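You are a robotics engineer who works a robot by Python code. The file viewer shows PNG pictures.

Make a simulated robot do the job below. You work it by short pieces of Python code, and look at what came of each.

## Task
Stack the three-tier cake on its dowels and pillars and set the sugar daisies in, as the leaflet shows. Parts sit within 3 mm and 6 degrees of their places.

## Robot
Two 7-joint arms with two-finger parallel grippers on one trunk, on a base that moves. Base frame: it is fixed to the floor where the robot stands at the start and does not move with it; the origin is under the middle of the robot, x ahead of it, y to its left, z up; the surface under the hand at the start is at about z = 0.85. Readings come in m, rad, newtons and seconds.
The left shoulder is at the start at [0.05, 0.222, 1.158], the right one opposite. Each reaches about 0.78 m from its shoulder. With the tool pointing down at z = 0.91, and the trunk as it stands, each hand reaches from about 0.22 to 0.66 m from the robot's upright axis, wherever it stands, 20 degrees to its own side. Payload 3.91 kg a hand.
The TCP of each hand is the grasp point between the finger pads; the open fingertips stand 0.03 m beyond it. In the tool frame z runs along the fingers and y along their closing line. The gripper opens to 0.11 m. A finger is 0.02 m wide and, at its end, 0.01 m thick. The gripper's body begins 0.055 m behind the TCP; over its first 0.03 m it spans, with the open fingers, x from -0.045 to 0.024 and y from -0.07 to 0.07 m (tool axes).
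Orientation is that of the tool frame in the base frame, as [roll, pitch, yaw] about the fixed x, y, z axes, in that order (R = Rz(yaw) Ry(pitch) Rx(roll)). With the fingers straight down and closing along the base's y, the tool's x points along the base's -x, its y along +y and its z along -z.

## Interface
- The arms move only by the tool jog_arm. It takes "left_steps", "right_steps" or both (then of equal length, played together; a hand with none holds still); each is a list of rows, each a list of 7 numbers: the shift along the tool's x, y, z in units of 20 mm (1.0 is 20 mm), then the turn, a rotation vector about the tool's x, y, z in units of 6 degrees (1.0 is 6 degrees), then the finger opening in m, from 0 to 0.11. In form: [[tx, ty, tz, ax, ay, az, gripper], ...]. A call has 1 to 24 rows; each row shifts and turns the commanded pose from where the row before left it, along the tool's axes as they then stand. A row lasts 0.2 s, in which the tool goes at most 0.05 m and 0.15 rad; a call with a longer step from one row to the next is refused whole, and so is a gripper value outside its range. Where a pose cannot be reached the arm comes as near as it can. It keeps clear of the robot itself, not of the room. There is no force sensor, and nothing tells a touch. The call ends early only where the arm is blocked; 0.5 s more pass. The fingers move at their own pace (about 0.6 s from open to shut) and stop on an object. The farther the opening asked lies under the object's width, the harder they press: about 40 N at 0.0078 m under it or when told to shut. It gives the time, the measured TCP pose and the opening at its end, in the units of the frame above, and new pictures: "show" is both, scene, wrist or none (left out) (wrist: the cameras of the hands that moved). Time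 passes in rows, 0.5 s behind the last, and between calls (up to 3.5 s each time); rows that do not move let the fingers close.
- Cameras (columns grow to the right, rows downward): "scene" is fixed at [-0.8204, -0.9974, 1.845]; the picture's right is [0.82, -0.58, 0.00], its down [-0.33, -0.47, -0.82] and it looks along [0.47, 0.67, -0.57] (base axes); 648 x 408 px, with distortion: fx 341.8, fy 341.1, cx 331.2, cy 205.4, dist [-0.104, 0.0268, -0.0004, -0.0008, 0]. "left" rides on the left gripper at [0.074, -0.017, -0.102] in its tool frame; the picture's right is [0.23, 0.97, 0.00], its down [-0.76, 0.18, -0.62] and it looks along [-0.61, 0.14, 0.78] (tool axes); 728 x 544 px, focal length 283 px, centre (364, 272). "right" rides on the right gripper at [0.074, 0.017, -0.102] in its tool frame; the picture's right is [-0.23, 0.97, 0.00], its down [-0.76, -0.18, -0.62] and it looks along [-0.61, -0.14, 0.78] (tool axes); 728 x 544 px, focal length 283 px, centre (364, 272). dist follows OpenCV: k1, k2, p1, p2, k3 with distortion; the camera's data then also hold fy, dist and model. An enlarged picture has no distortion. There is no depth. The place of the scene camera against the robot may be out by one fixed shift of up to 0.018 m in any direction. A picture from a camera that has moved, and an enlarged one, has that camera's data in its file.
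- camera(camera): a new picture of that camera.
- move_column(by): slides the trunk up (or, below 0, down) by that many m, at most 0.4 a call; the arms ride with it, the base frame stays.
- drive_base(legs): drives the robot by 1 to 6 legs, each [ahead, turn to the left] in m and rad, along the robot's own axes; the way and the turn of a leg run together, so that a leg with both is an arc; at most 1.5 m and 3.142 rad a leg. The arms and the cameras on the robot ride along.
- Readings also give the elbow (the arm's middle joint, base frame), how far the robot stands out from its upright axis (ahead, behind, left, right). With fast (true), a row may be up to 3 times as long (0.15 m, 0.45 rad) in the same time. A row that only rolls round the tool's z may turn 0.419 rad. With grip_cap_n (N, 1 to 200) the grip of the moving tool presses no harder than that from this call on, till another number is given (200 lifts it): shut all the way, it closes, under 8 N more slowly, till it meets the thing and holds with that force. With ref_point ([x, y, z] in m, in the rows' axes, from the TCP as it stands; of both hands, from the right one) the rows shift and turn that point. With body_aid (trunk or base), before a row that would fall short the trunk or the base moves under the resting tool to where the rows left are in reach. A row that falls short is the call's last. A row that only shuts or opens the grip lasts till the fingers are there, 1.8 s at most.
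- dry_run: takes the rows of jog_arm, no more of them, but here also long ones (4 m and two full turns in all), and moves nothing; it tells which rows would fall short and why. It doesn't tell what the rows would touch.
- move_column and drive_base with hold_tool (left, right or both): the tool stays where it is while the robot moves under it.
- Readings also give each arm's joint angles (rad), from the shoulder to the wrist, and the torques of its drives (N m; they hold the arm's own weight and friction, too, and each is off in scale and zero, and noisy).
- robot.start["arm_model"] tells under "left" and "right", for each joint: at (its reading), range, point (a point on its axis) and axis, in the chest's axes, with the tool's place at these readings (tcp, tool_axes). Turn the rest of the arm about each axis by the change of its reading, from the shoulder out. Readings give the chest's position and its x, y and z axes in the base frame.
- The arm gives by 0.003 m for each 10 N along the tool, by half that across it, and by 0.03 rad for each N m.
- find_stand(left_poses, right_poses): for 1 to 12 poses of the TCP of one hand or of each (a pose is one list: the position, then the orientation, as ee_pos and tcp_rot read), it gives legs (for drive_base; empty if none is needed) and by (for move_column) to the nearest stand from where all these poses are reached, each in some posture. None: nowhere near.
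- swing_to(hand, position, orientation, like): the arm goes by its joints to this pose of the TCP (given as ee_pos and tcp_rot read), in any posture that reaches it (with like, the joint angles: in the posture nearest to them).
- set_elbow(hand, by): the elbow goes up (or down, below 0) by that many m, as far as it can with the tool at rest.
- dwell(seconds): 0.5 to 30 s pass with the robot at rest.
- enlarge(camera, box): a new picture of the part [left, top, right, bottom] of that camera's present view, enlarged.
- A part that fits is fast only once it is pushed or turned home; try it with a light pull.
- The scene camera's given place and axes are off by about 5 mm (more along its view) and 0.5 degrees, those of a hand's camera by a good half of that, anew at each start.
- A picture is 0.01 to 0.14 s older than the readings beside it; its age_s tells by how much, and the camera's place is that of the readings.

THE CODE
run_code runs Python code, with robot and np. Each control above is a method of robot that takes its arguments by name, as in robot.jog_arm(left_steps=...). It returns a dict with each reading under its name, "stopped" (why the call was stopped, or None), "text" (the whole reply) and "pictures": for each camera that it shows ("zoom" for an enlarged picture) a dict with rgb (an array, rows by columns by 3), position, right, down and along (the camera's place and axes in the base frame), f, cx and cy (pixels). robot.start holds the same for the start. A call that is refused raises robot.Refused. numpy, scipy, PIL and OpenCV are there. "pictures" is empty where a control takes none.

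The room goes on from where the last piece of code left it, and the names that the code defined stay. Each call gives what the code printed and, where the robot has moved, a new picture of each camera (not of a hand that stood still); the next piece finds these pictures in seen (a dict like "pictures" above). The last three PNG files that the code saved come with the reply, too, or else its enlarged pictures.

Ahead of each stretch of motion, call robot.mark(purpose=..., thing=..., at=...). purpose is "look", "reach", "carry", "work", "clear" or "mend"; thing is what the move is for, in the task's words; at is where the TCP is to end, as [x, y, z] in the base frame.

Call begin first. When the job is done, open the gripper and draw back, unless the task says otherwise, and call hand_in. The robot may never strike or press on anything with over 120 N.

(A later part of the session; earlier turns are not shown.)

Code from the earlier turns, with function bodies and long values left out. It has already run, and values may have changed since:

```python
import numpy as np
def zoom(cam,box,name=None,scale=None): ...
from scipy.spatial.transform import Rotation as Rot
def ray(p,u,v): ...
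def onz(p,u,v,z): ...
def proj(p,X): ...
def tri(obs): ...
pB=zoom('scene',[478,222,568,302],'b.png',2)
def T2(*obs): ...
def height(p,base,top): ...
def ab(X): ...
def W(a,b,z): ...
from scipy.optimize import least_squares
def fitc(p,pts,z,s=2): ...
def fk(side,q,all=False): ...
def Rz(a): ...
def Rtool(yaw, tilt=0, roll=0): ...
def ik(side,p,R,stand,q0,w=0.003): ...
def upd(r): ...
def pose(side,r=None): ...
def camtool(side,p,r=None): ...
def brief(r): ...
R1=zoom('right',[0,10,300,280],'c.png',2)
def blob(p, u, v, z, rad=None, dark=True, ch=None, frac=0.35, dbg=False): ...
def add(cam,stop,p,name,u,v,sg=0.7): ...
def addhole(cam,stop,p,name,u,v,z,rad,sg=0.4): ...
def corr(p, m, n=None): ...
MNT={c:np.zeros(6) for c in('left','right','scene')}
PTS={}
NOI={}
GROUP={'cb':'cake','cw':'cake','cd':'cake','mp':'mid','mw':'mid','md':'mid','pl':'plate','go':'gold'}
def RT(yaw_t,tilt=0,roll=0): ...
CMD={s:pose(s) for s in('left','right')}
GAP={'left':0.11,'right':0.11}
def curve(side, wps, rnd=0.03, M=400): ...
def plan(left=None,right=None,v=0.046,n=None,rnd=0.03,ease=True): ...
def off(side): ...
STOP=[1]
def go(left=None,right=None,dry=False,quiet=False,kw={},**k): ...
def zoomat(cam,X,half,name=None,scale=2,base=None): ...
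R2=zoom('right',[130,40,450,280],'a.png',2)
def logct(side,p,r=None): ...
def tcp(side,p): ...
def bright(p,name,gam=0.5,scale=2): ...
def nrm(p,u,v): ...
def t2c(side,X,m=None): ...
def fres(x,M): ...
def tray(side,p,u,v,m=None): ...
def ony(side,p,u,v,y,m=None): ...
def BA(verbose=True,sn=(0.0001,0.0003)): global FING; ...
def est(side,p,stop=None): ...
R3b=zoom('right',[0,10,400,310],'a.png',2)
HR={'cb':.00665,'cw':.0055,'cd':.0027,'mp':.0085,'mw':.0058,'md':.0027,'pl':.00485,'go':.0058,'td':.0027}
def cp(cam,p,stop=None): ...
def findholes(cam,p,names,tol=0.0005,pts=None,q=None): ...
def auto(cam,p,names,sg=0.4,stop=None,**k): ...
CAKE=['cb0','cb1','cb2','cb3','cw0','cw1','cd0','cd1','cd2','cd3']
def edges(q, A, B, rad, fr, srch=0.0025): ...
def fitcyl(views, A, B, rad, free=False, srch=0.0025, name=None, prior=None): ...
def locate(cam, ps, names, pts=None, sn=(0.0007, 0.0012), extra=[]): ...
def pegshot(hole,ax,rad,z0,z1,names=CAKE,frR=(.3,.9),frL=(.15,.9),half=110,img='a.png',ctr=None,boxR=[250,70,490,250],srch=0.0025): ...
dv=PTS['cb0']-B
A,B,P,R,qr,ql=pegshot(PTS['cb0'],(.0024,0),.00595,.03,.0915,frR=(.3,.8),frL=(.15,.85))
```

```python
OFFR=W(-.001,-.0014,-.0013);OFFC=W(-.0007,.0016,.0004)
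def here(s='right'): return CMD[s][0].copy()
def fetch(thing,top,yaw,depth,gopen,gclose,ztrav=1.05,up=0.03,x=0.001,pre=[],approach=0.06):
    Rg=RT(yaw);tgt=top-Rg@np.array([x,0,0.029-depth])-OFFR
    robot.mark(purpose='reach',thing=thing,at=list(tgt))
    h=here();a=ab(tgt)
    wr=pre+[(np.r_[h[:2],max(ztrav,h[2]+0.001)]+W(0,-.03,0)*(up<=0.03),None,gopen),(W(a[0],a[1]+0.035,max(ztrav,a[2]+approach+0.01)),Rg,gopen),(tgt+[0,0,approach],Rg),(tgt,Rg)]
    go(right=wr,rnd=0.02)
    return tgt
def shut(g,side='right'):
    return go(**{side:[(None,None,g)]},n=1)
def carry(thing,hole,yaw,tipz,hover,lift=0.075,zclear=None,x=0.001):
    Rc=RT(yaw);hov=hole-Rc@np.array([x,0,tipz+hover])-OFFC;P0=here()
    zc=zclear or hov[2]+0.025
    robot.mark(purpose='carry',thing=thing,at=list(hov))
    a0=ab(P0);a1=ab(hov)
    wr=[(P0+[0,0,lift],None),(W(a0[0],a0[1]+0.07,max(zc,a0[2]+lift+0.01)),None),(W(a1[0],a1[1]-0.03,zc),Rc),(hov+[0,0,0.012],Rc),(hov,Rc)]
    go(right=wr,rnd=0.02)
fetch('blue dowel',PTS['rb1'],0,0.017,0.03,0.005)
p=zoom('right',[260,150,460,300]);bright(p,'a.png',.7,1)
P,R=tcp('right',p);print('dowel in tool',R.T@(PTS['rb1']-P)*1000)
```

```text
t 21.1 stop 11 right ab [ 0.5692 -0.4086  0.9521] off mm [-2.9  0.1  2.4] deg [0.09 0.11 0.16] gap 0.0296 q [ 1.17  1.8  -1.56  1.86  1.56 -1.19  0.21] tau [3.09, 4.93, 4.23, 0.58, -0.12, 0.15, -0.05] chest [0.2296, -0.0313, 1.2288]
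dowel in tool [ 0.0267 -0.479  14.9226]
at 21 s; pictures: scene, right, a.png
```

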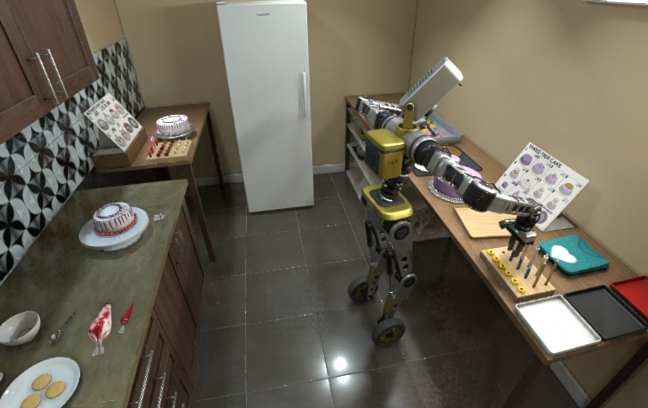

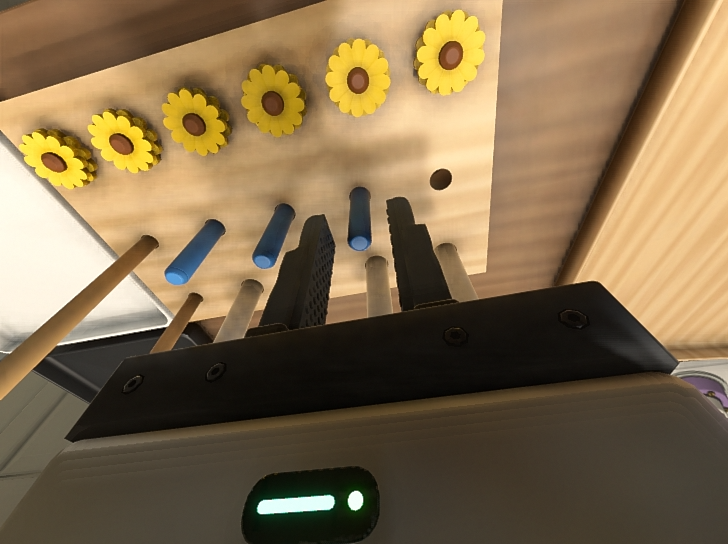

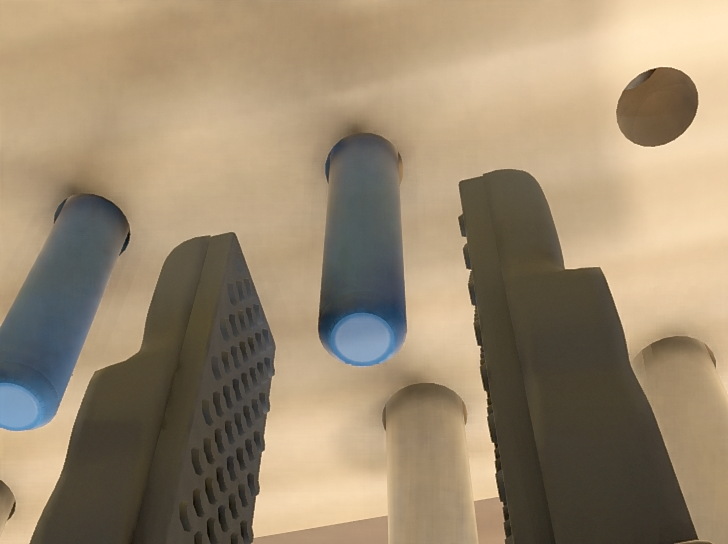

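```python
R11=zoom('right',[0,0,500,375])
HR['rc']=0.0057;GROUP['rc']='rcen'
PTS['rd5']=2*PTS['rd4']-PTS['rd3']
for i in range(6): PTS['rc%d'%i]=PTS['rd%d'%i]-[0,0,0.002]
RC=['rc%d'%i for i in range(6)]
for p_,st_ in((R11,11),(R3b,4),(R2,2),(R1,1)):
    q=corr(p_,MNT['right']);print([np.round(np.array(blob(q,*proj(q,PTS[n]),PTS[n][2],.0057)[1:])*1000,2) for n in RC[:4]])
shut(0.005)
carry('blue dowel',PTS['cb3'],35,0.095,0.008)
A,B,P,R,qr,ql=pegshot(PTS['cb3'],(0,0),.00595,.03,.095,frR=(.3,.8),frL=(.15,.85))
```

```text
[array([5.33, 0.07]), array([5.21, 0.04]), array([5.37, 0.1 ]), array([5.58, 0.14])]
[array([5.2 , 0.03]), array([5.38, 0.1 ]), array([5.58, 0.17]), array([5.81, 0.23])]
[array([5.19, 0.04]), array([5.32, 0.08]), array([5.45, 0.14]), array([5.63, 0.18])]
[array([5.41, 0.11]), array([5.55, 0.12]), array([5.63, 0.2 ]), array([5.75, 0.23])]
t 22.2 stop 12 right ab [ 0.569  -0.4086  0.9522] off mm [-3.2  0.1  2.5] deg [0.09 0.   0.16] gap 0.0108 q [ 1.17  1.8  -1.55  1.86  1.56 -1.19  0.21] tau [3.44, 4.28, 4.53, 0.4, -0.01, -0.01, -0.03] chest [0.2295, -0.0312, 1.2288]
t 26.1 stop 13 right ab [0.6881 0.1477 1.044 ] off mm [-2.4  1.4 -1.7] deg [-0.31 -0.01  0.24] gap 0.0108 q [ 1.46  0.14 -1.4   1.34  1.43 -1.7   0.72] tau [16.58, -0.31, 4.53, 1.3, -0.09, 0.16, 0.0] chest [0.2295, -0.0312, 1.2284]
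  right ['cb2', 'cb3', 'cw0', 'cw1'] noise [ 0.1 -0.3  0.4  0.   0.6 -0.9] rms 0.58
  left ['cb0', 'cb1', 'cb2', 'cb3', 'cw0', 'cw1', 'cd0', 'cd1', 'cd2', 'cd3'] noise [-0.1 -0.1  0.3 -0.5  0.4  0.3] rms 0.20
off [-1.3  2.5 -1. ] in tool [-1.4  0.  30. ] [-1.6 -0.3 95. ] e 0.05 tilt deg [ 0.4 -0.5] tip-hole [1.8 1.5 6.6]
at 26 s; pictures: scene, right, a.png
```

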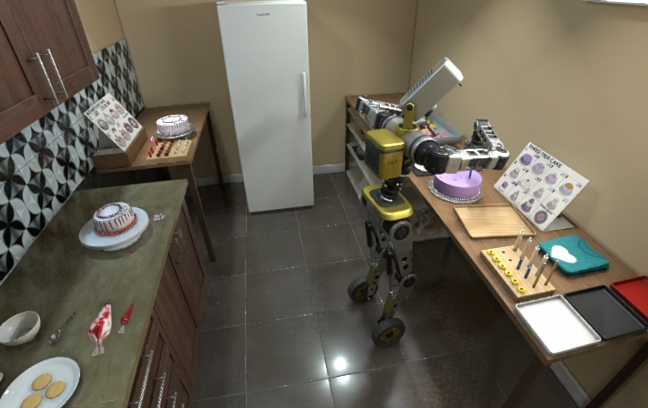

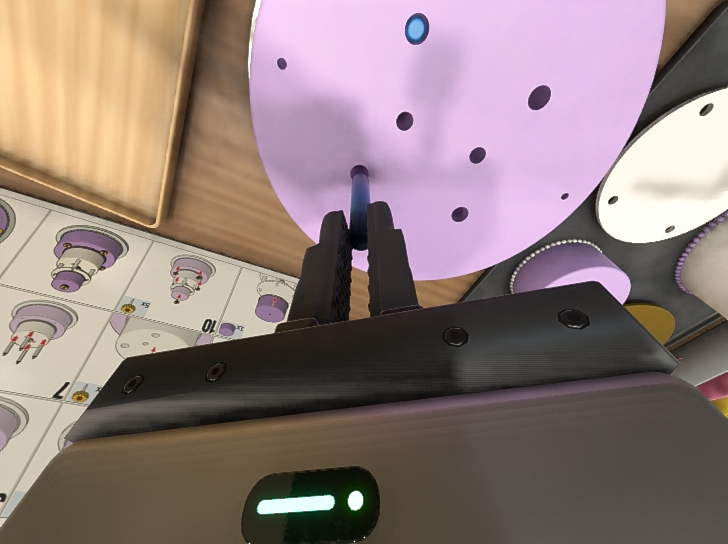

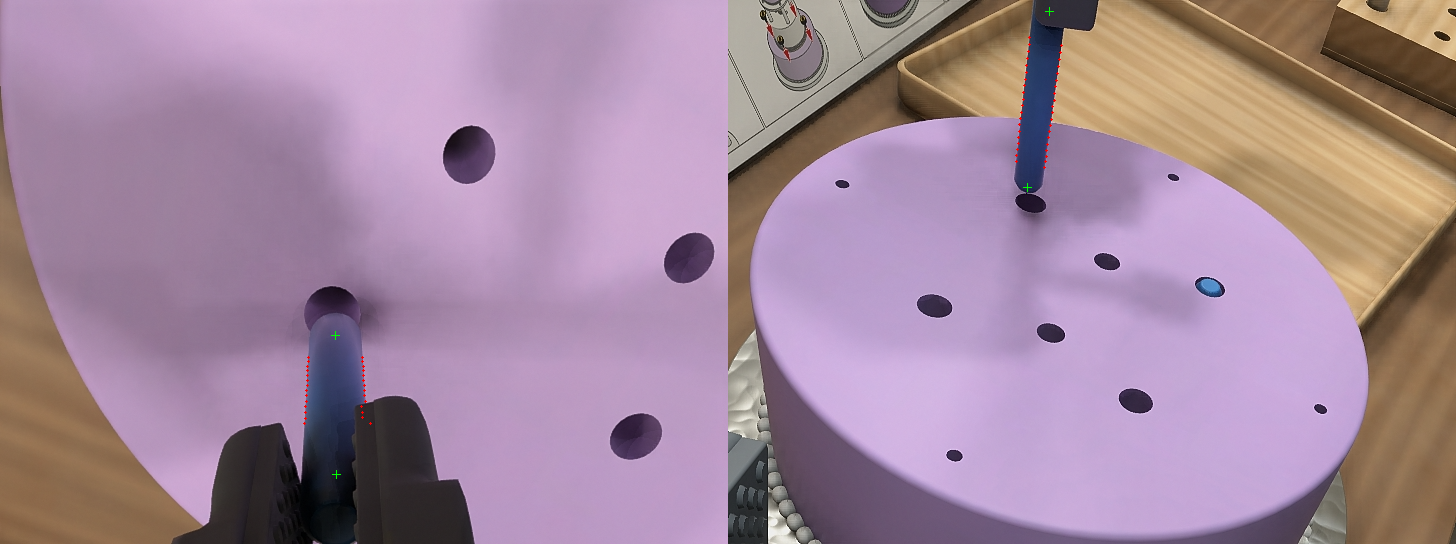

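```python
def rows_to(side,pts,R=None,gap=None):
    # explicit rows, one per point
    p,R0=CMD[side];rows=[];R=R0 if R is None else R;g=GAP[side] if gap is None else gap
    for i,p2 in enumerate(pts):
        rows.append([float(x) for x in np.r_[R0.T@(p2-p)/0.02,Rot.from_matrix(R0.T@R).as_rotvec()/np.radians(6),g]]);p,R0=p2,R
    r=upd(robot.jog_arm(**{side+'_steps':rows}));STOP[0]+=1;CMD[side]=(p,R0);GAP[side]=g
    if r['stopped']:
        print(r['text']);CMD[side]=pose(side);raise RuntimeError('stopped')
    o=off(side);print('t %.1f stop %d'%(r['t'],STOP[0]),'ab',ab(pose(side)[0]),'off',o[0].round(1),o[1].round(2),'gap',r[side+'_finger_gap'],'tau',r[side+'_joint torques'])
    return r
def insert(B,hole,total,relax=W(-.0007,.0005,0),P=None,R=None,k=0.35):
    # B: tip; total: depth of tip under the surface at the end
    dv=hole-B;h=-dv[2];dv[2]=0
    if P is not None: o=P-here()-relax;o[2]=0;dv=dv+k*o
    p0=here()+dv;zs=[h-0.002,h+0.002,h+0.008]
    while zs[-1]<h+total-1e-6: zs.append(min(zs[-1]+0.016,h+total))
    zs=[z for z in zs if z<=h+total+1e-9]
    return rows_to('right',[p0-[0,0,z] for z in zs],R)
def release(thing,g):
    robot.mark(purpose='clear',thing=thing,at=list(here()))
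    go(right=[(None,None,g)],n=1,quiet=True)
insert(B,PTS['cb3'],0.062,P=P)
assert off('right')[0][2]<3.5
release('blue dowel',0.022)
OFFR=W(-.002,-.0006,.0005)
fetch('blue dowel',PTS['rb2'],0,0.015,0.03,0.005,up=0.05)
p=zoom('right',[260,150,460,300]);bright(p,'a.png',.7,1)
P,R=tcp('right',p);print('dowel in tool',R.T@(PTS['rb2']-P)*1000)
p=zoomat('left',W(.645,.19,.96),110,'b.png',1)
```

```text
t 28.0 stop 14 ab [0.6878 0.1467 0.976 ] off [-0.7  1.2 -1.1] [-0.31 -0.01  0.12] gap 0.0108 tau [17.24, -1.47, 4.26, 1.95, 0.03, -0.09, 0.02]
t 32.8 stop 16 right ab [ 0.575  -0.4588  0.9509] off mm [2.5 0.4 1. ] deg [-0.09 -0.    0.39] gap 0.0297 q [ 1.18  1.79 -1.58  1.67  1.62 -1.18  0.02] tau [3.78, 5.16, 4.65, 0.3, -0.13, -0.07, 0.03] chest [0.2291, -0.0324, 1.2324]
dowel in tool [ 5.5223 -0.6646 13.2735]
at 33 s; pictures: scene, right, a.png, b.png
```

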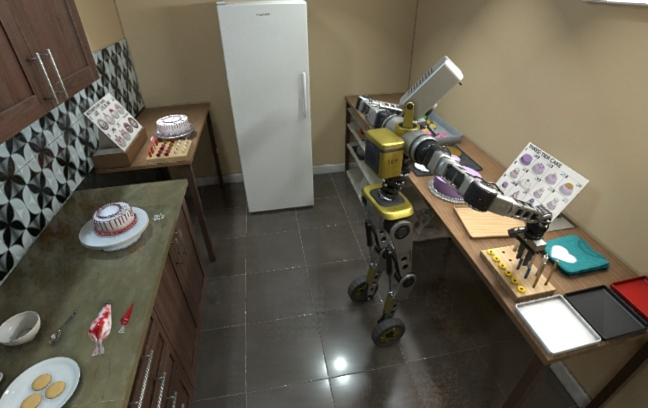

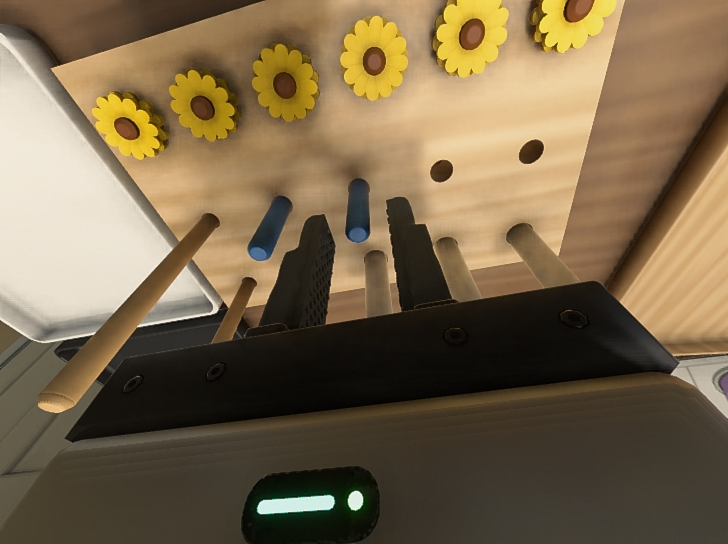

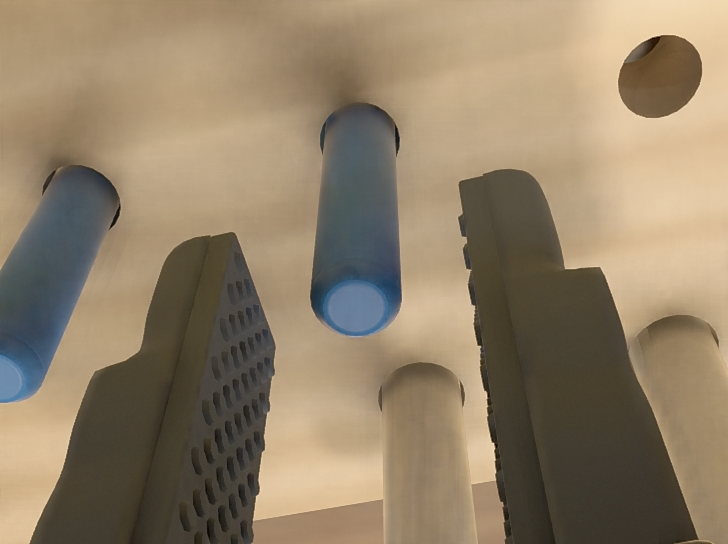

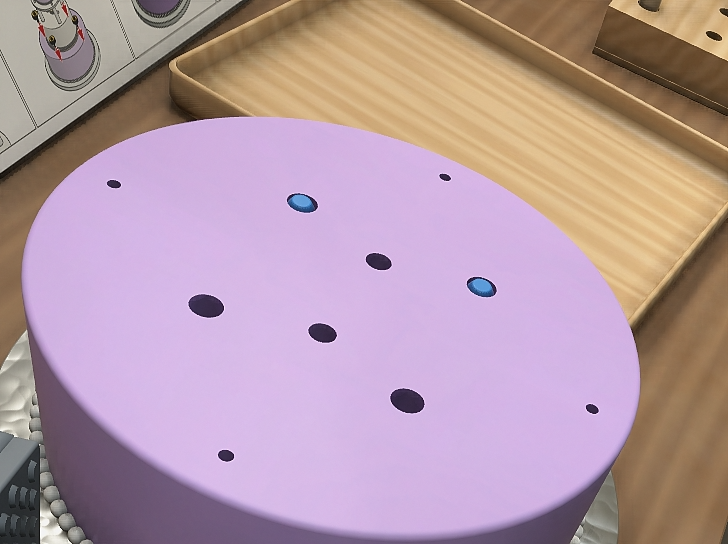

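```python
R16=zoom('right',[20,60,620,510])
HR['rh']=0.0066;GROUP['rh']='rhole'
for i in range(4): PTS['rh%d'%i]=PTS['rb%d'%i]*[1,1,0]+[0,0,.883]
auto('right',R16,['rh0','rh1'],stop=16,tol=.001);auto('right',R11,['rh0'],stop=11,tol=.001)
HR['rc']=.0053
auto('right',R16,['rc2','rc3','rc4'],stop=16,sg=1,tol=.0003);auto('right',R11,['rc0','rc1','rc2'],stop=11,sg=1,tol=.0003);auto('right',R3b,['rc0','rc1'],stop=4,sg=1,tol=.0003);auto('right',R2,['rc0','rc1','rc2'],stop=2,sg=1,tol=.0003)
def plan(left=None,right=None,v=0.047,n=None,rnd=0.03,ease=True):
    cs={s:curve(s,w,rnd) for s,w in(('left',left),('right',right)) if w}
    L=max(c[0][-1] for c in cs.values())
    if n is None:
        if L>0.15: n=int(np.ceil(L/v+2.8))
        else: n=max(1,int(np.ceil(L/v+(1.5 if L>v*0.5 else 0))))
    w=np.ones(n)
    if ease and n>=3: w[0]=w[-1]=0.45
    if ease and n>=7: w[:2]=[.4,.8];w[-4:]=[.85,.62,.38,.14]
    u=np.cumsum(w)/w.sum();out={};end={}
    for s,(t,X,sl,G) in cs.items():
        tt=np.minimum(u*t[-1],t[-1]);Ps=np.stack([np.interp(tt,t,X[:,i]) for i in range(3)],-1);Rs=sl(np.minimum(tt,sl.times[-1])).as_matrix();Gs=np.interp(tt,t,G)
        p,R=CMD[s];rows=[]
        for p2,R2,g in zip(Ps,Rs,Gs):
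            rows.append([float(x) for x in np.r_[R.T@(p2-p)/0.02,Rot.from_matrix(R.T@R2).as_rotvec()/np.radians(6),np.clip(g,0,0.11)]]);p,R=p2,R2
        out[s+'_steps']=rows;end[s]=(p,R,float(Gs[-1]))
    return out,end
shut(0.005)
carry('blue dowel',PTS['cb2'],35,0.0935,0.008,x=0.0045)
A,B,P,R,qr,ql=pegshot(PTS['cb2'],(0.0045,0),.00595,.03,.0935,frR=(.3,.8),frL=(.15,.85),boxR=[220,20,520,245])
```

```text
right ['rh0', 'rh1']
right ['rh0']
right ['rc3', 'rc4']
right ['rc0', 'rc1', 'rc2']
right ['rc0', 'rc1']
right ['rc0', 'rc1', 'rc2']
t 33.8 stop 17 right ab [ 0.575  -0.4588  0.9511] off mm [2.5 0.4 1.2] deg [-0.09 -0.11  0.39] gap 0.0108 q [ 1.18  1.79 -1.58  1.67  1.62 -1.18  0.02] tau [3.48, 4.62, 4.23, 0.02, 0.02, 0.02, -0.02] chest [0.2291, -0.0324, 1.2324]
t 38.2 stop 18 right ab [0.6923 0.2335 1.0439] off mm [-1.6  0.1 -0.3] deg [-0.03 -0.02  0.35] gap 0.0108 q [ 1.48 -0.19 -1.39  0.91  1.37 -1.67  0.61] tau [16.38, -0.65, 3.56, 1.82, -0.02, 0.07, 0.02] chest [0.2291, -0.0324, 1.232]
  right ['cb1', 'cb3', 'cw0', 'cw1', 'cd1', 'cd2'] noise [ 0.   0.7  1.4 -1.1  0.7 -2.1] rms 0.49
  left ['cb0', 'cb1', 'cb2', 'cb3', 'cw0', 'cw1', 'cd0', 'cd1', 'cd2', 'cd3'] noise [-0.1 -0.1  0.3 -0.4  0.4  0.4] rms 0.20
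off [-0.5  1.3 -0.8] in tool [ 4.2  0.  30. ] [ 3.6  0.3 93.5] e 0.07 tilt deg [0.4 0.4] tip-hole [1.  0.3 6.8]
at 38 s; pictures: scene, right, a.png
```

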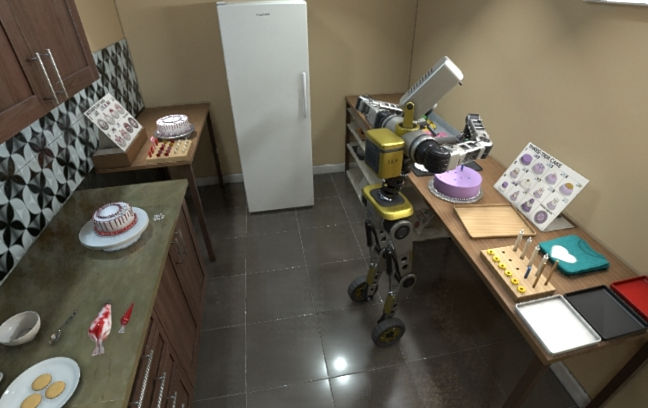

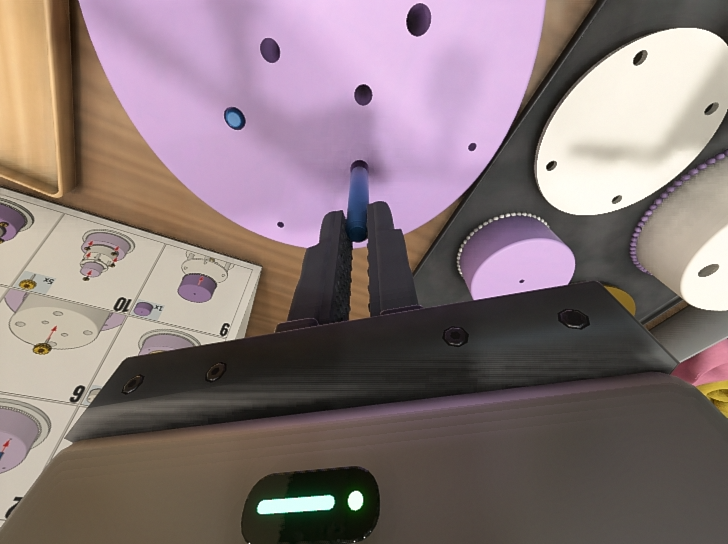

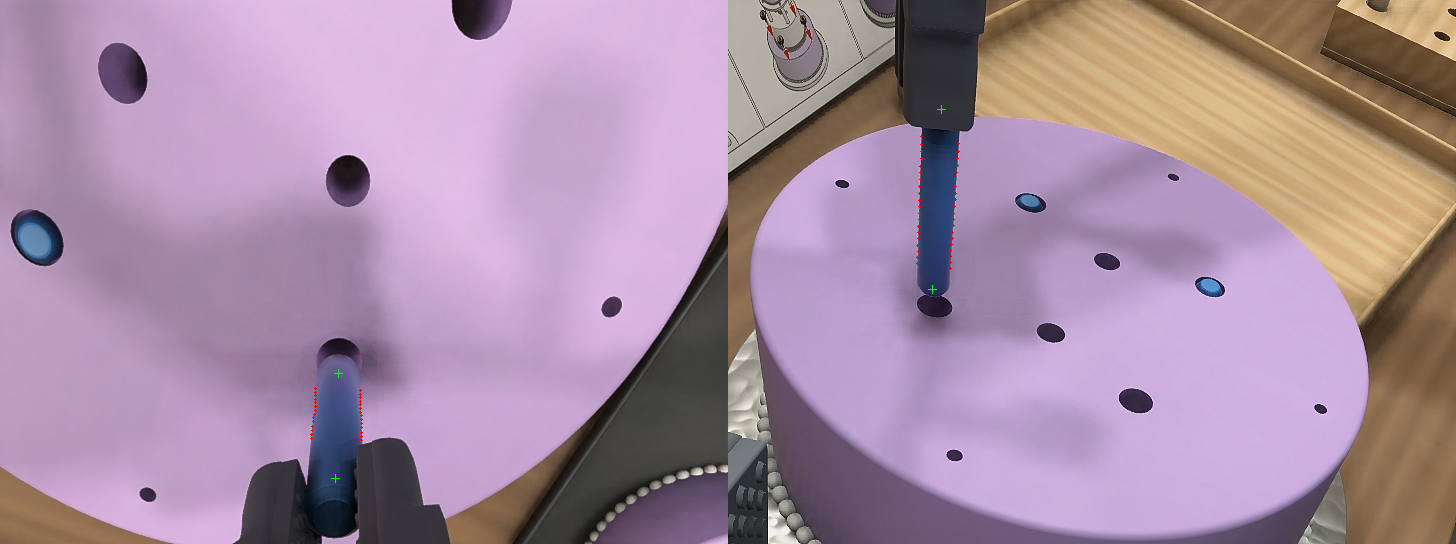

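```python
p=zoom('right',[220,20,520,245]);auto('right',p,['cb1','cb3','cw0','cw1','cd1','cd2'])
p=zoom('right',[440,20,728,310]);auto('right',p,['pl0','pl1','pl2','pl3','td'])
Rfull16=dict(R16)
w0=tri([(cp('scene',pB),868/2,419/2),(corr(R16,MNT['right']),*( (np.array([55,405])-[364,272])/282.9*R16['f']+[R16['cx'],R16['cy']]))]);print('w0',ab(w0[0]),w0[1])
w1=tri([(cp('scene',pB),1003/2,399/2),(cp('right',R2,2),*( (np.array([79,397])-[364,272])/282.9*R2['f']+[R2['cx'],R2['cy']]))]);print('w1',ab(w1[0]),w1[1])
insert(B,PTS['cb2'],0.060,P=P)
assert off('right')[0][2]<3.5
release('blue dowel',0.022)
OFFR=W(-.0005,-.0002,.0005)
fetch('blue dowel',PTS['rb3'],80,0.015,0.028,0.005,up=0.05,ztrav=1.06,approach=0.075)
p=zoom('right',[260,150,460,300]);bright(p,'a.png',.7,1)
P,R=tcp('right',p);print('dowel in tool',R.T@(PTS['rb3']-P)*1000)
p=zoomat('left',W(.645,.19,.96),110,'b.png',1)
p=zoom('scene',[480,210,580,300],'c.png',1.5)
```

```text
right ['cb1', 'cb3', 'cw0', 'cw1', 'cd1', 'cd2']
right ['pl0', 'pl1', 'pl2', 'pl3', 'td']
w0 [ 0.5694 -0.5594  1.0048] [0.000388948415903154, 0.00038894841590335377]
w1 [ 0.6227 -0.5609  1.005 ] [0.00015690338782773215, 0.0001569033878274551]
t 39.9 stop 19 ab [0.6917 0.2325 0.9763] off [-1.3 -0.9 -1.1] [0.03 0.02 0.35] gap 0.0108 tau [16.87, -1.81, 3.46, 1.67, -0.16, 0.05, 0.0]
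t 45.6 stop 21 right ab [ 0.5705 -0.5076  0.9491] off mm [ 1.2  0.7 -0.8] deg [-0.11  0.05 -0.02] gap 0.0278 q [ 1.24  1.78 -1.64  1.48  1.67 -1.19 -1.56] tau [3.1, 4.63, 4.12, -0.45, -0.08, 0.14, 0.0] chest [0.2285, -0.0323, 1.2325]
dowel in tool [ 0.5672  1.3153 12.9625]
at 46 s; pictures: scene, right, a.png, b.png, c.png
```

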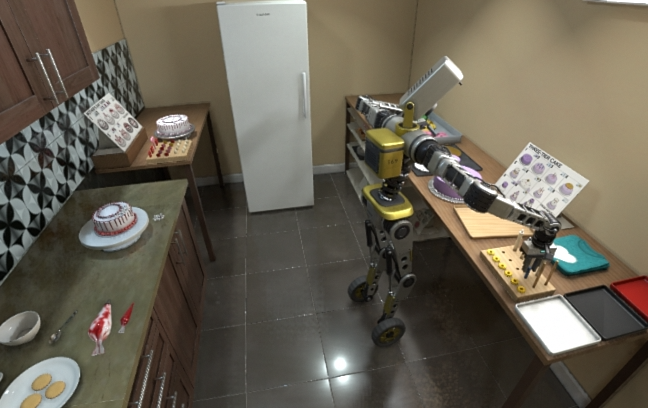

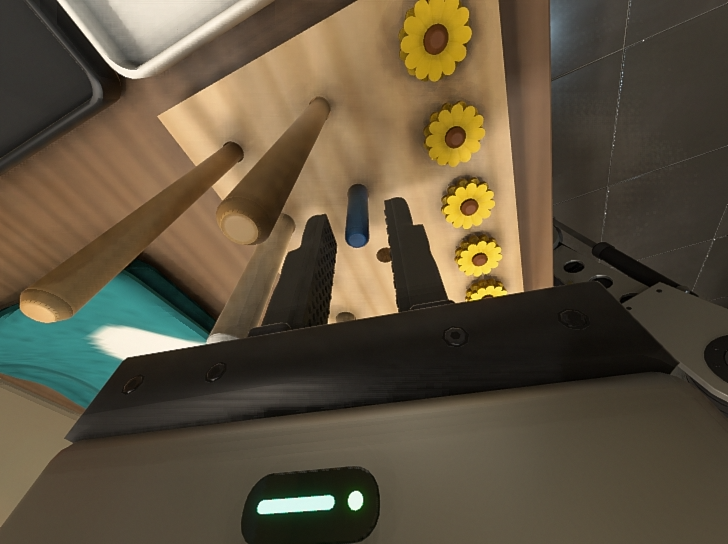

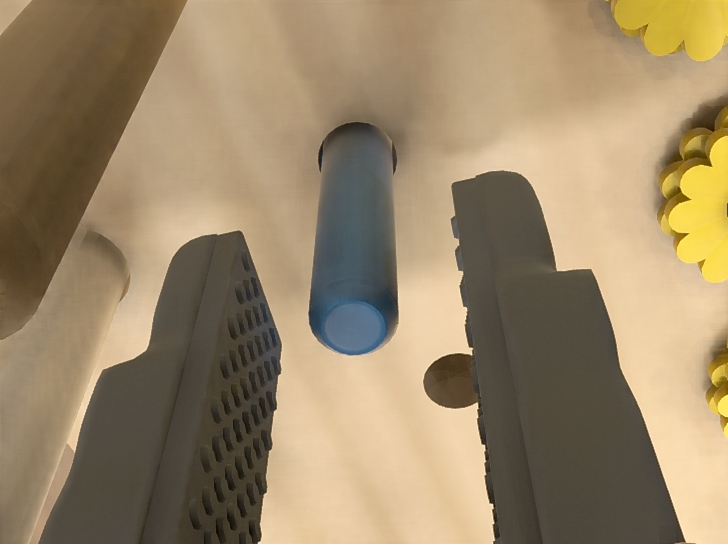

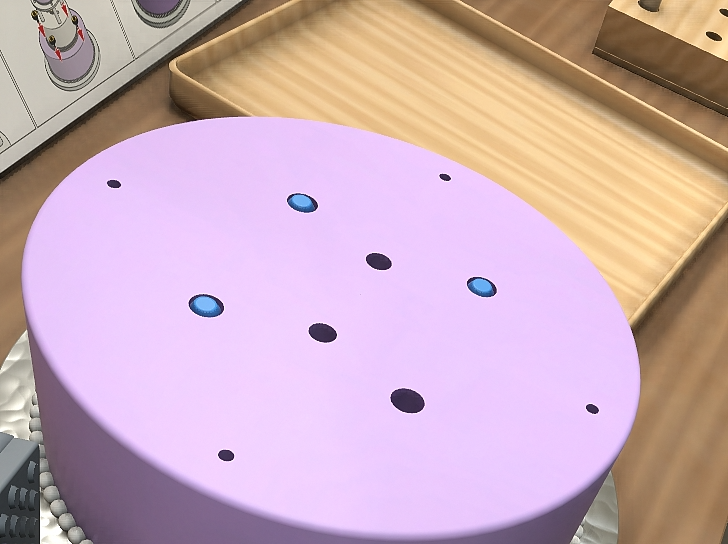

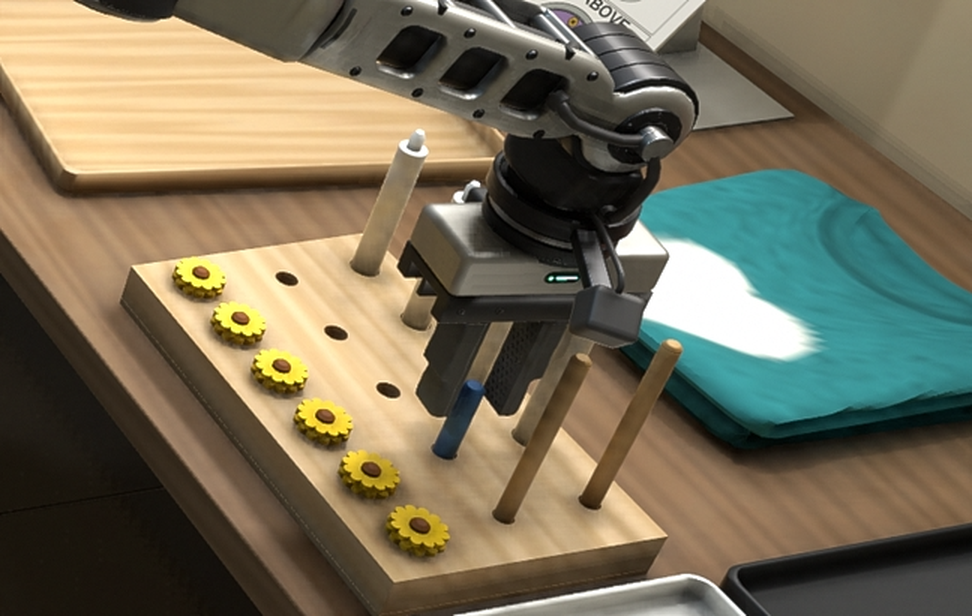

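```python
R21=zoom('right',[190,10,530,290],'b.png',2);R21b=zoom('right',[0,200,200,350],'c.png',1)
auto('right',R21,RC,sg=1,tol=.0003)
p=zoom('right',[260,150,460,300]);add('right',21,p,'rb3',355,326,0.8)
p=zoom('scene',[480,225,560,300]);auto('scene',p,['rh0','rh1','rh2'],tol=.001)
shut(0.005)
carry('blue dowel',PTS['cb1'],50,0.093,0.008,x=0.001)
A,B,P,R,qr,ql=pegshot(PTS['cb1'],(0.0005,0),.00595,.03,.093,frR=(.3,.8),frL=(.15,.85),boxR=[220,20,520,245])
```

```text
right ['rc3', 'rc4', 'rc5']
scene ['rh0', 'rh1', 'rh2']
t 46.6 stop 22 right ab [ 0.5706 -0.5077  0.9489] off mm [ 1.2  0.7 -1. ] deg [-0.11  0.05 -0.02] gap 0.0107 q [ 1.24  1.78 -1.64  1.48  1.67 -1.19 -1.56] tau [3.39, 3.99, 4.38, -0.21, -0.07, 0.01, -0.02] chest [0.2285, -0.0323, 1.2325]
t 51.2 stop 23 right ab [0.6043 0.2331 1.043 ] off mm [-1.4  1.2 -0.7] deg [-0.12 -0.24  0.25] gap 0.0107 q [ 1.47 -0.1  -1.44  1.34  1.44 -1.69  0.7 ] tau [15.0, -0.39, 4.68, 1.36, -0.08, 0.11, 0.02] chest [0.2288, -0.0325, 1.2295]
  right ['cb0', 'cb1', 'cw0', 'cw1', 'cd0'] noise [ 0.2  0.1  0.5 -0.1  1.1 -1.8] rms 0.52
  left ['cb0', 'cb1', 'cb2', 'cb3', 'cw0', 'cw1', 'cd0', 'cd1', 'cd2'] noise [-0.  -0.1  0.2 -0.4  0.3  0.2] rms 0.17
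off [-1.6  2.5 -1.1] in tool [ 1.2  0.1 30. ] [ 0.6 -0.4 93. ] e 0.07 tilt deg [ 0.9 -0.1] tip-hole [0.1 0.7 6.5]
at 51 s; pictures: scene, right, b.png, c.png, a.png
```

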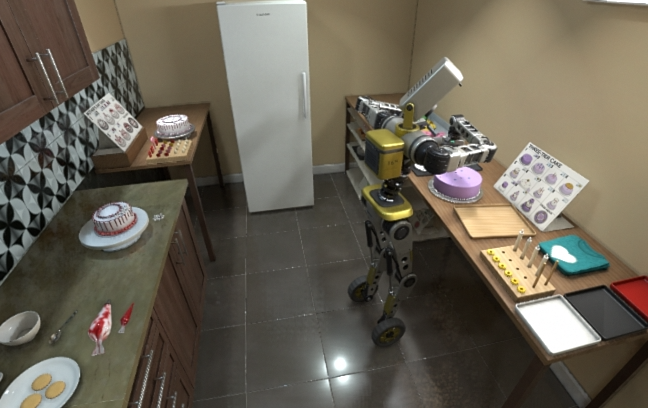

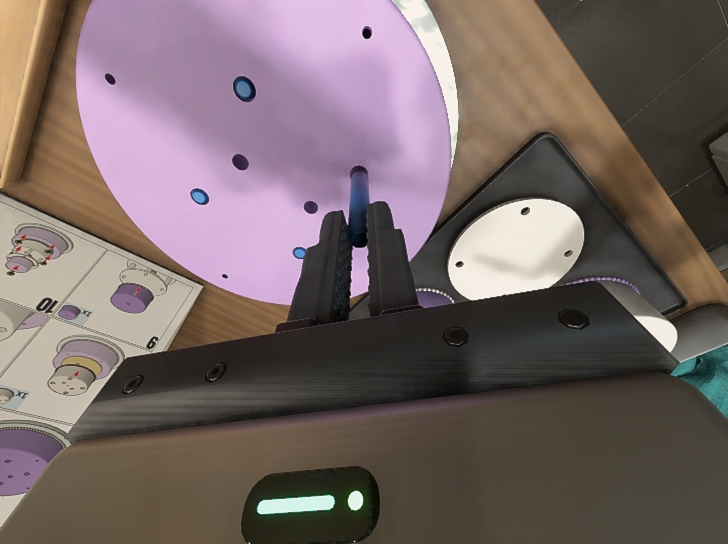

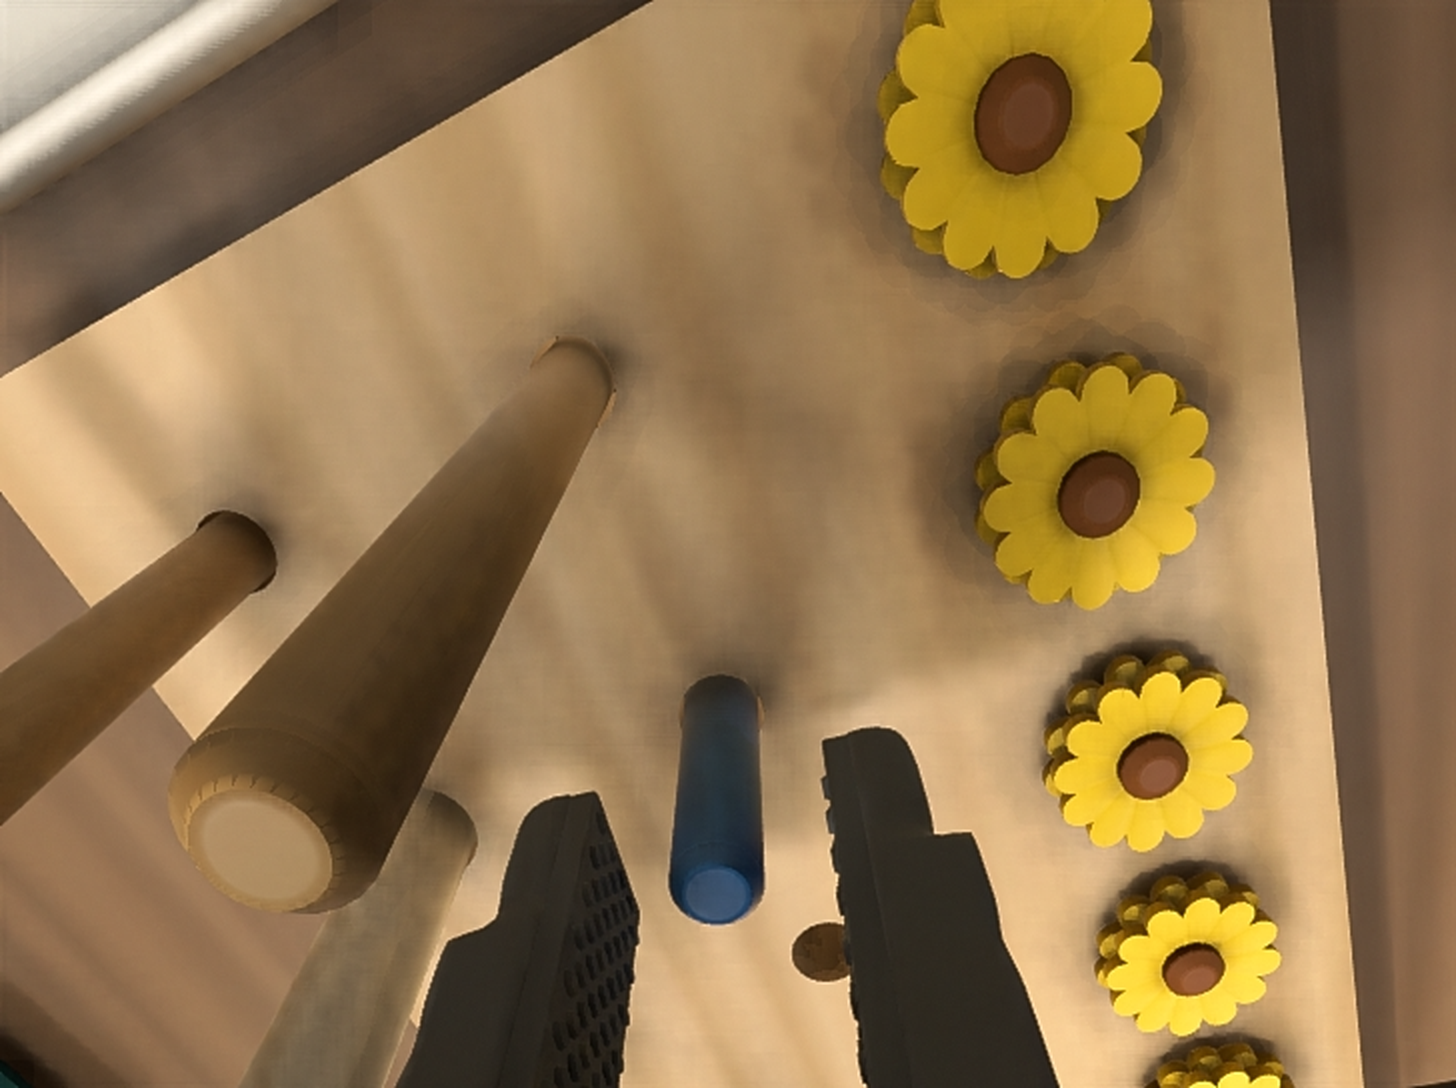

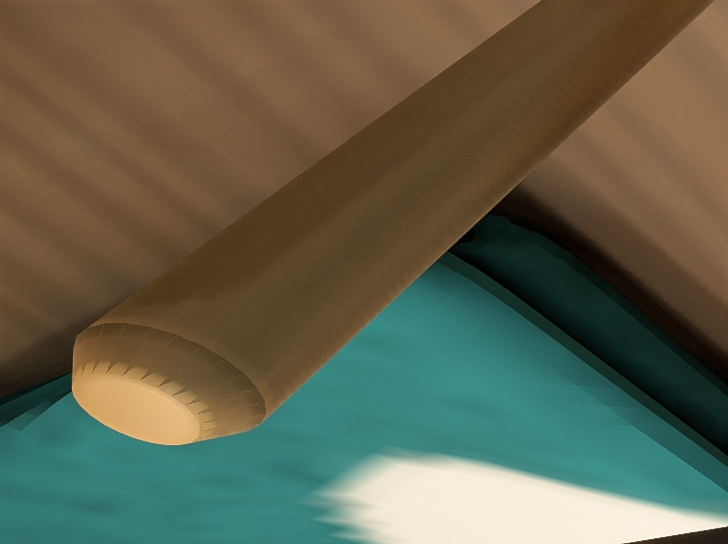

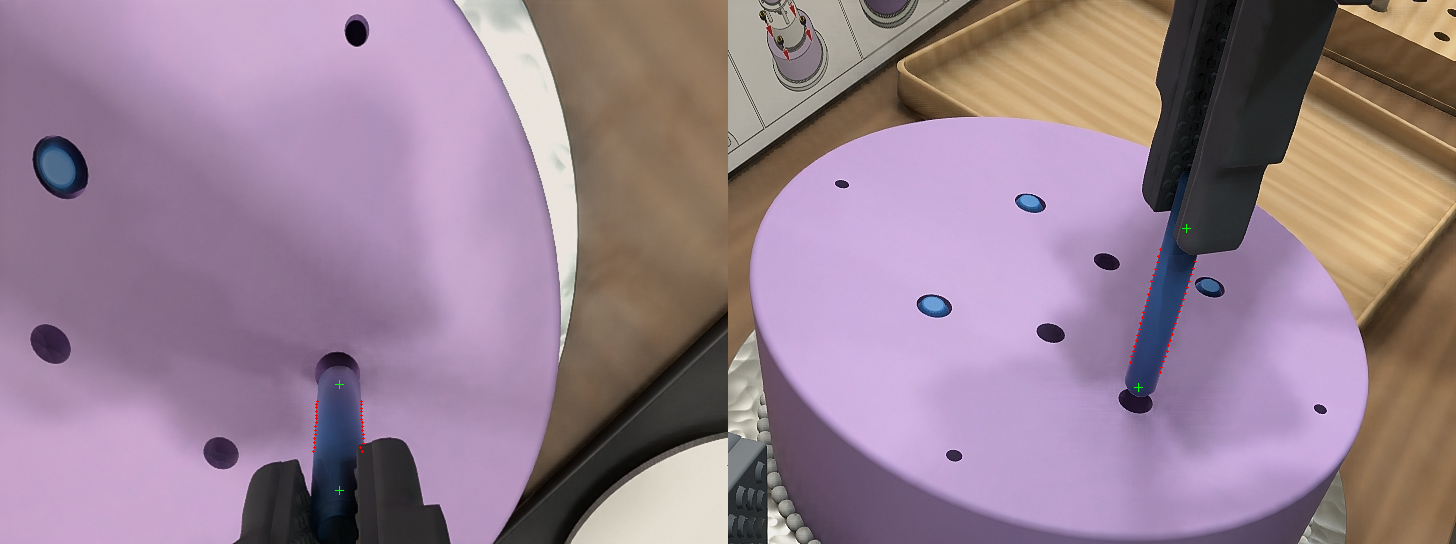

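```python
p=zoom('right',[90,10,430,290]);auto('right',p,[n for n in CAKE if n!='cb1'])
p=zoom('right',[430,150,630,300]);auto('right',p,['pl0','pl1','pl3'])
insert(B,PTS['cb1'],0.059,P=P)
assert off('right')[0][2]<3.5
release('blue dowel',0.022)
add('right',21,R21,'rw0',260/2,846/2,2);add('right',21,R21b,'rw1',138,410,2);add('scene',0,pB,'rw0',868/2,419/2,1);add('scene',0,pB,'rw1',1003/2,399/2,1)
GROUP['rw']='rwood'
BA(['rb','rw','rp','cw','rh','rc'],sn=(0.0005,0.001))
fetch('wooden dowel',PTS['rw0'],30,0.026,0.028,0.003,up=0.05,ztrav=1.07,approach=0.055)
p=zoom('right',[260,130,460,300]);bright(p,'a.png',.7,1)
P,R=tcp('right',p);print('dowel in tool',R.T@(PTS['rw0']-P)*1000)
p=zoomat('left',W(.645,.19,.96),110,'b.png',1)
```

```text
right ['cb0', 'cb2', 'cb3', 'cw0', 'cw1', 'cd0', 'cd2', 'cd3']
right ['pl0', 'pl1', 'pl3']
t 53.0 stop 24 ab [0.605  0.232  0.9761] off [-0.4  0.  -2.1] [-0.12 -0.24  0.25] gap 0.0107 tau [14.6, -1.85, 4.41, 1.25, -0.08, 0.04, -0.11]
rms 0.27 cost 53.3 bad [] finger [10.6492 -8.8209 28.1994  0.6705] [0.4065 0.4448 0.7293 0.1809]
left [-3.   3.7  4.   0.4  3.9  7.1] +- [0.2 0.5 0.6 1.1 1.2 0.8]
right [ 2.   1.3  4.4 -4.4  1.3  7. ] +- [0.2 0.5 0.6 1.3 1.  0.8]
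scene [-2.8  4.8 13.9  9.3  3.2  6.5] +- [2.4 2.  1.8 0.9 1.1 1.3]
cw0 ab [0.6469 0.1621 0.9425] +- [0.4 0.3 0.6]
cw1 ab [0.6472 0.2182 0.9425] +- [0.4 0.3 0.6]
rb0 ab [ 0.5722 -0.3599  0.9355] +- [0.4 0.3 0.7]
rb1 ab [ 0.5716 -0.41    0.9355] +- [0.4 0.3 0.7]
rb2 ab [ 0.5711 -0.4598  0.9355] +- [0.4 0.4 0.7]
rb3 ab [ 0.5704 -0.5098  0.9355] +- [0.4 0.3 0.7]
rc0 ab [ 0.5124 -0.3542  0.8936] +- [0.4 0.3 0.9]
rc1 ab [ 0.5119 -0.3962  0.8936] +- [0.4 0.3 0.9]
rc2 ab [ 0.5114 -0.4382  0.8936] +- [0.5 0.4 0.9]
rc3 ab [ 0.5112 -0.48    0.8936] +- [0.5 0.4 0.9]
rc4 ab [ 0.5107 -0.5219  0.8936] +- [0.5 0.4 0.9]
rc5 ab [ 0.5101 -0.5637  0.8936] +- [0.6 0.4 0.9]
rh0 ab [ 0.5731 -0.3597  0.8818] +- [0.6 0.3 0.9]
rh1 ab [ 0.5724 -0.4098  0.8818] +- [0.6 0.3 0.9]
rh2 ab [ 0.5717 -0.4601  0.8818] +- [0.9 0.4 0.9]
rp1 ab [ 0.6263 -0.4105  0.9936] +- [0.5 0.5 0.7]
rp2 ab [ 0.6258 -0.4602  0.9936] +- [0.5 0.6 0.7]
rp3 ab [ 0.6251 -0.5106  0.9936] +- [0.5 0.6 0.7]
rw0 ab [ 0.5699 -0.5599  1.005 ] +- [0.9 0.4 1.1]
rw1 ab [ 0.625  -0.5603  1.005 ] +- [1.6 0.5 1.1]
t 58.7 stop 26 right ab [ 0.5728 -0.5586  1.0086] off mm [1.6 0.6 1.1] deg [-0.26  0.05  0.31] gap 0.0281 q [ 1.28  1.77 -1.48  1.29  1.68 -1.4  -0.87] tau [3.08, 4.44, 4.47, 0.11, -0.04, 0.16, 0.01] chest [0.2295, -0.0302, 1.2312]
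dowel in tool [3.4649 1.9487 3.9044]
at 59 s; pictures: scene, right, a.png, b.png
```

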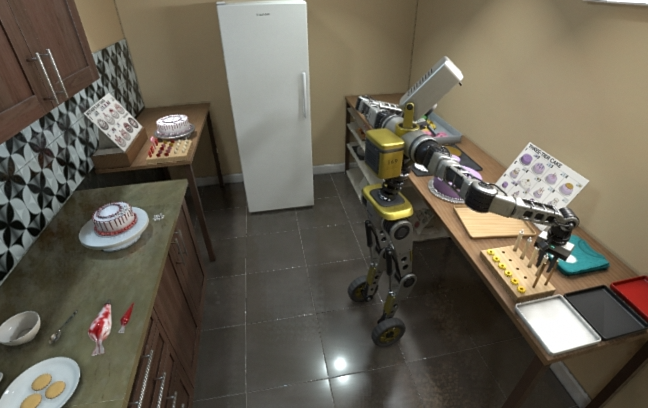

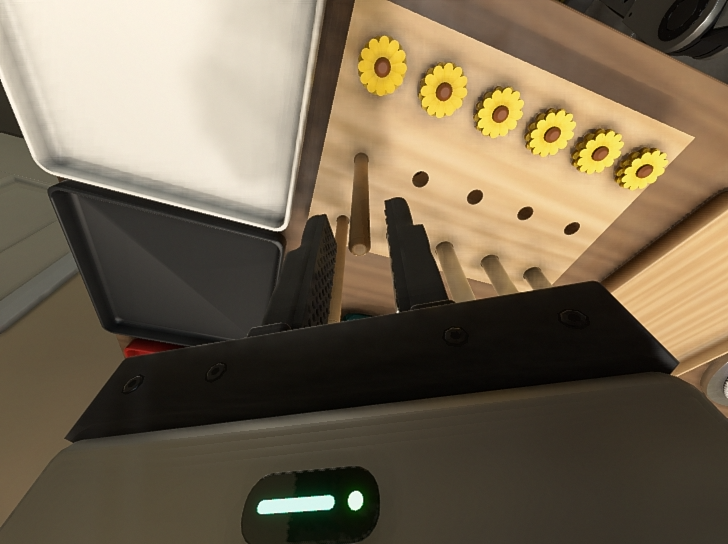

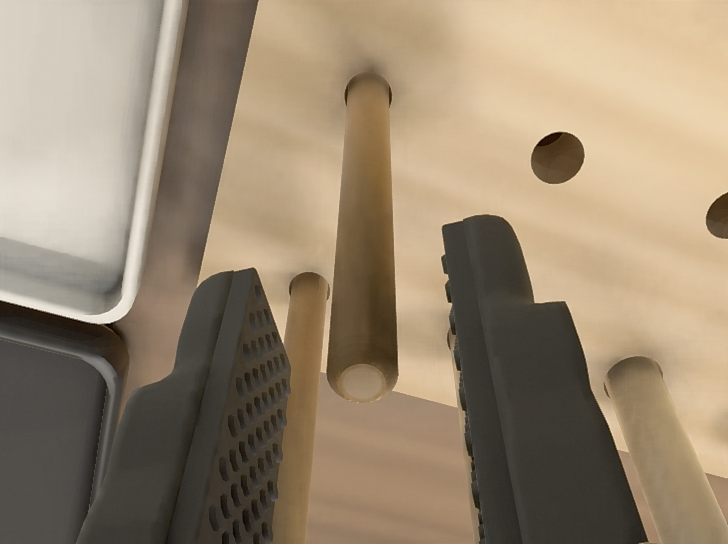

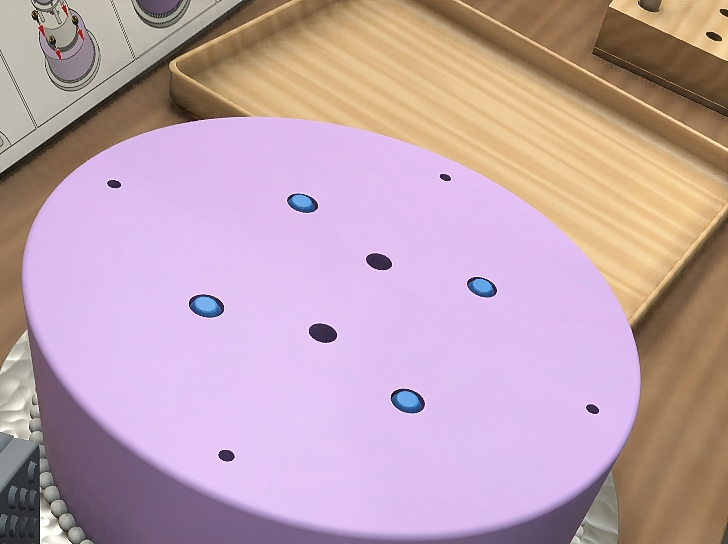

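```python
p=zoom('right',[340,20,700,290]);auto('right',p,RC,sg=1,tol=.0003);auto('right',p,['rh0','rh1','rh2','rh3'],tol=.001)
shut(0.003)
carry('wooden dowel',PTS['cw1'],30,0.153,0.010,x=0.003)
A,B,P,R,qr,ql=pegshot(PTS['cw1'],(0.003,0),.005,.03,.153,frR=(.15,.85),frL=(.3,.92),boxR=[220,20,520,245],half=130,ctr=W(.645,.19,.99),srch=.004)
p=zoomat('left',B,61,'b.png',1);print(proj(cp('left',p),B))
```

```text
right ['rc2', 'rc3', 'rc4', 'rc5']
right ['rh0', 'rh1', 'rh2', 'rh3']
t 59.4 stop 27 right ab [ 0.5727 -0.5585  1.0084] off mm [1.4 0.6 0.9] deg [-0.26  0.05  0.31] gap 0.0087 q [ 1.28  1.77 -1.48  1.29  1.68 -1.4  -0.87] tau [3.36, 3.64, 4.44, -0.68, -0.02, -0.01, -0.06] chest [0.2294, -0.0302, 1.2312]
t 64.2 stop 28 right ab [0.6505 0.2177 1.1051] off mm [ 0.  -0.4  0. ] deg [-0.06  0.03  0.36] gap 0.0086 q [ 1.64 -0.08 -1.45  1.19  1.59 -1.71  0.9 ] tau [16.17, 0.5, 4.36, 0.79, -0.04, 0.16, 0.02] chest [0.23, -0.0311, 1.2334]
  right ['cb0', 'cb1', 'cb3', 'cw0', 'cw1', 'cd1', 'cd2'] noise [ 0.2  1.2  0.1 -0.9  0.2 -0.2] rms 0.19
  left ['cb0', 'cb1', 'cb2', 'cb3', 'cw0', 'cw1', 'cd0', 'cd1', 'cd2', 'cd3'] noise [-0.2 -0.2  0.1 -0.6 -0.1  0.4] rms 0.23
off [-0.2  0.4 -0.5] in tool [ 1.9  0.  30. ] [  1.5   0.2 153. ] e 0.07 tilt deg [0.2 0.1] tip-hole [ 1.9 -0.4  9.1]
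[364.8155 246.9784]
at 64 s; pictures: scene, right, a.png, b.png
```

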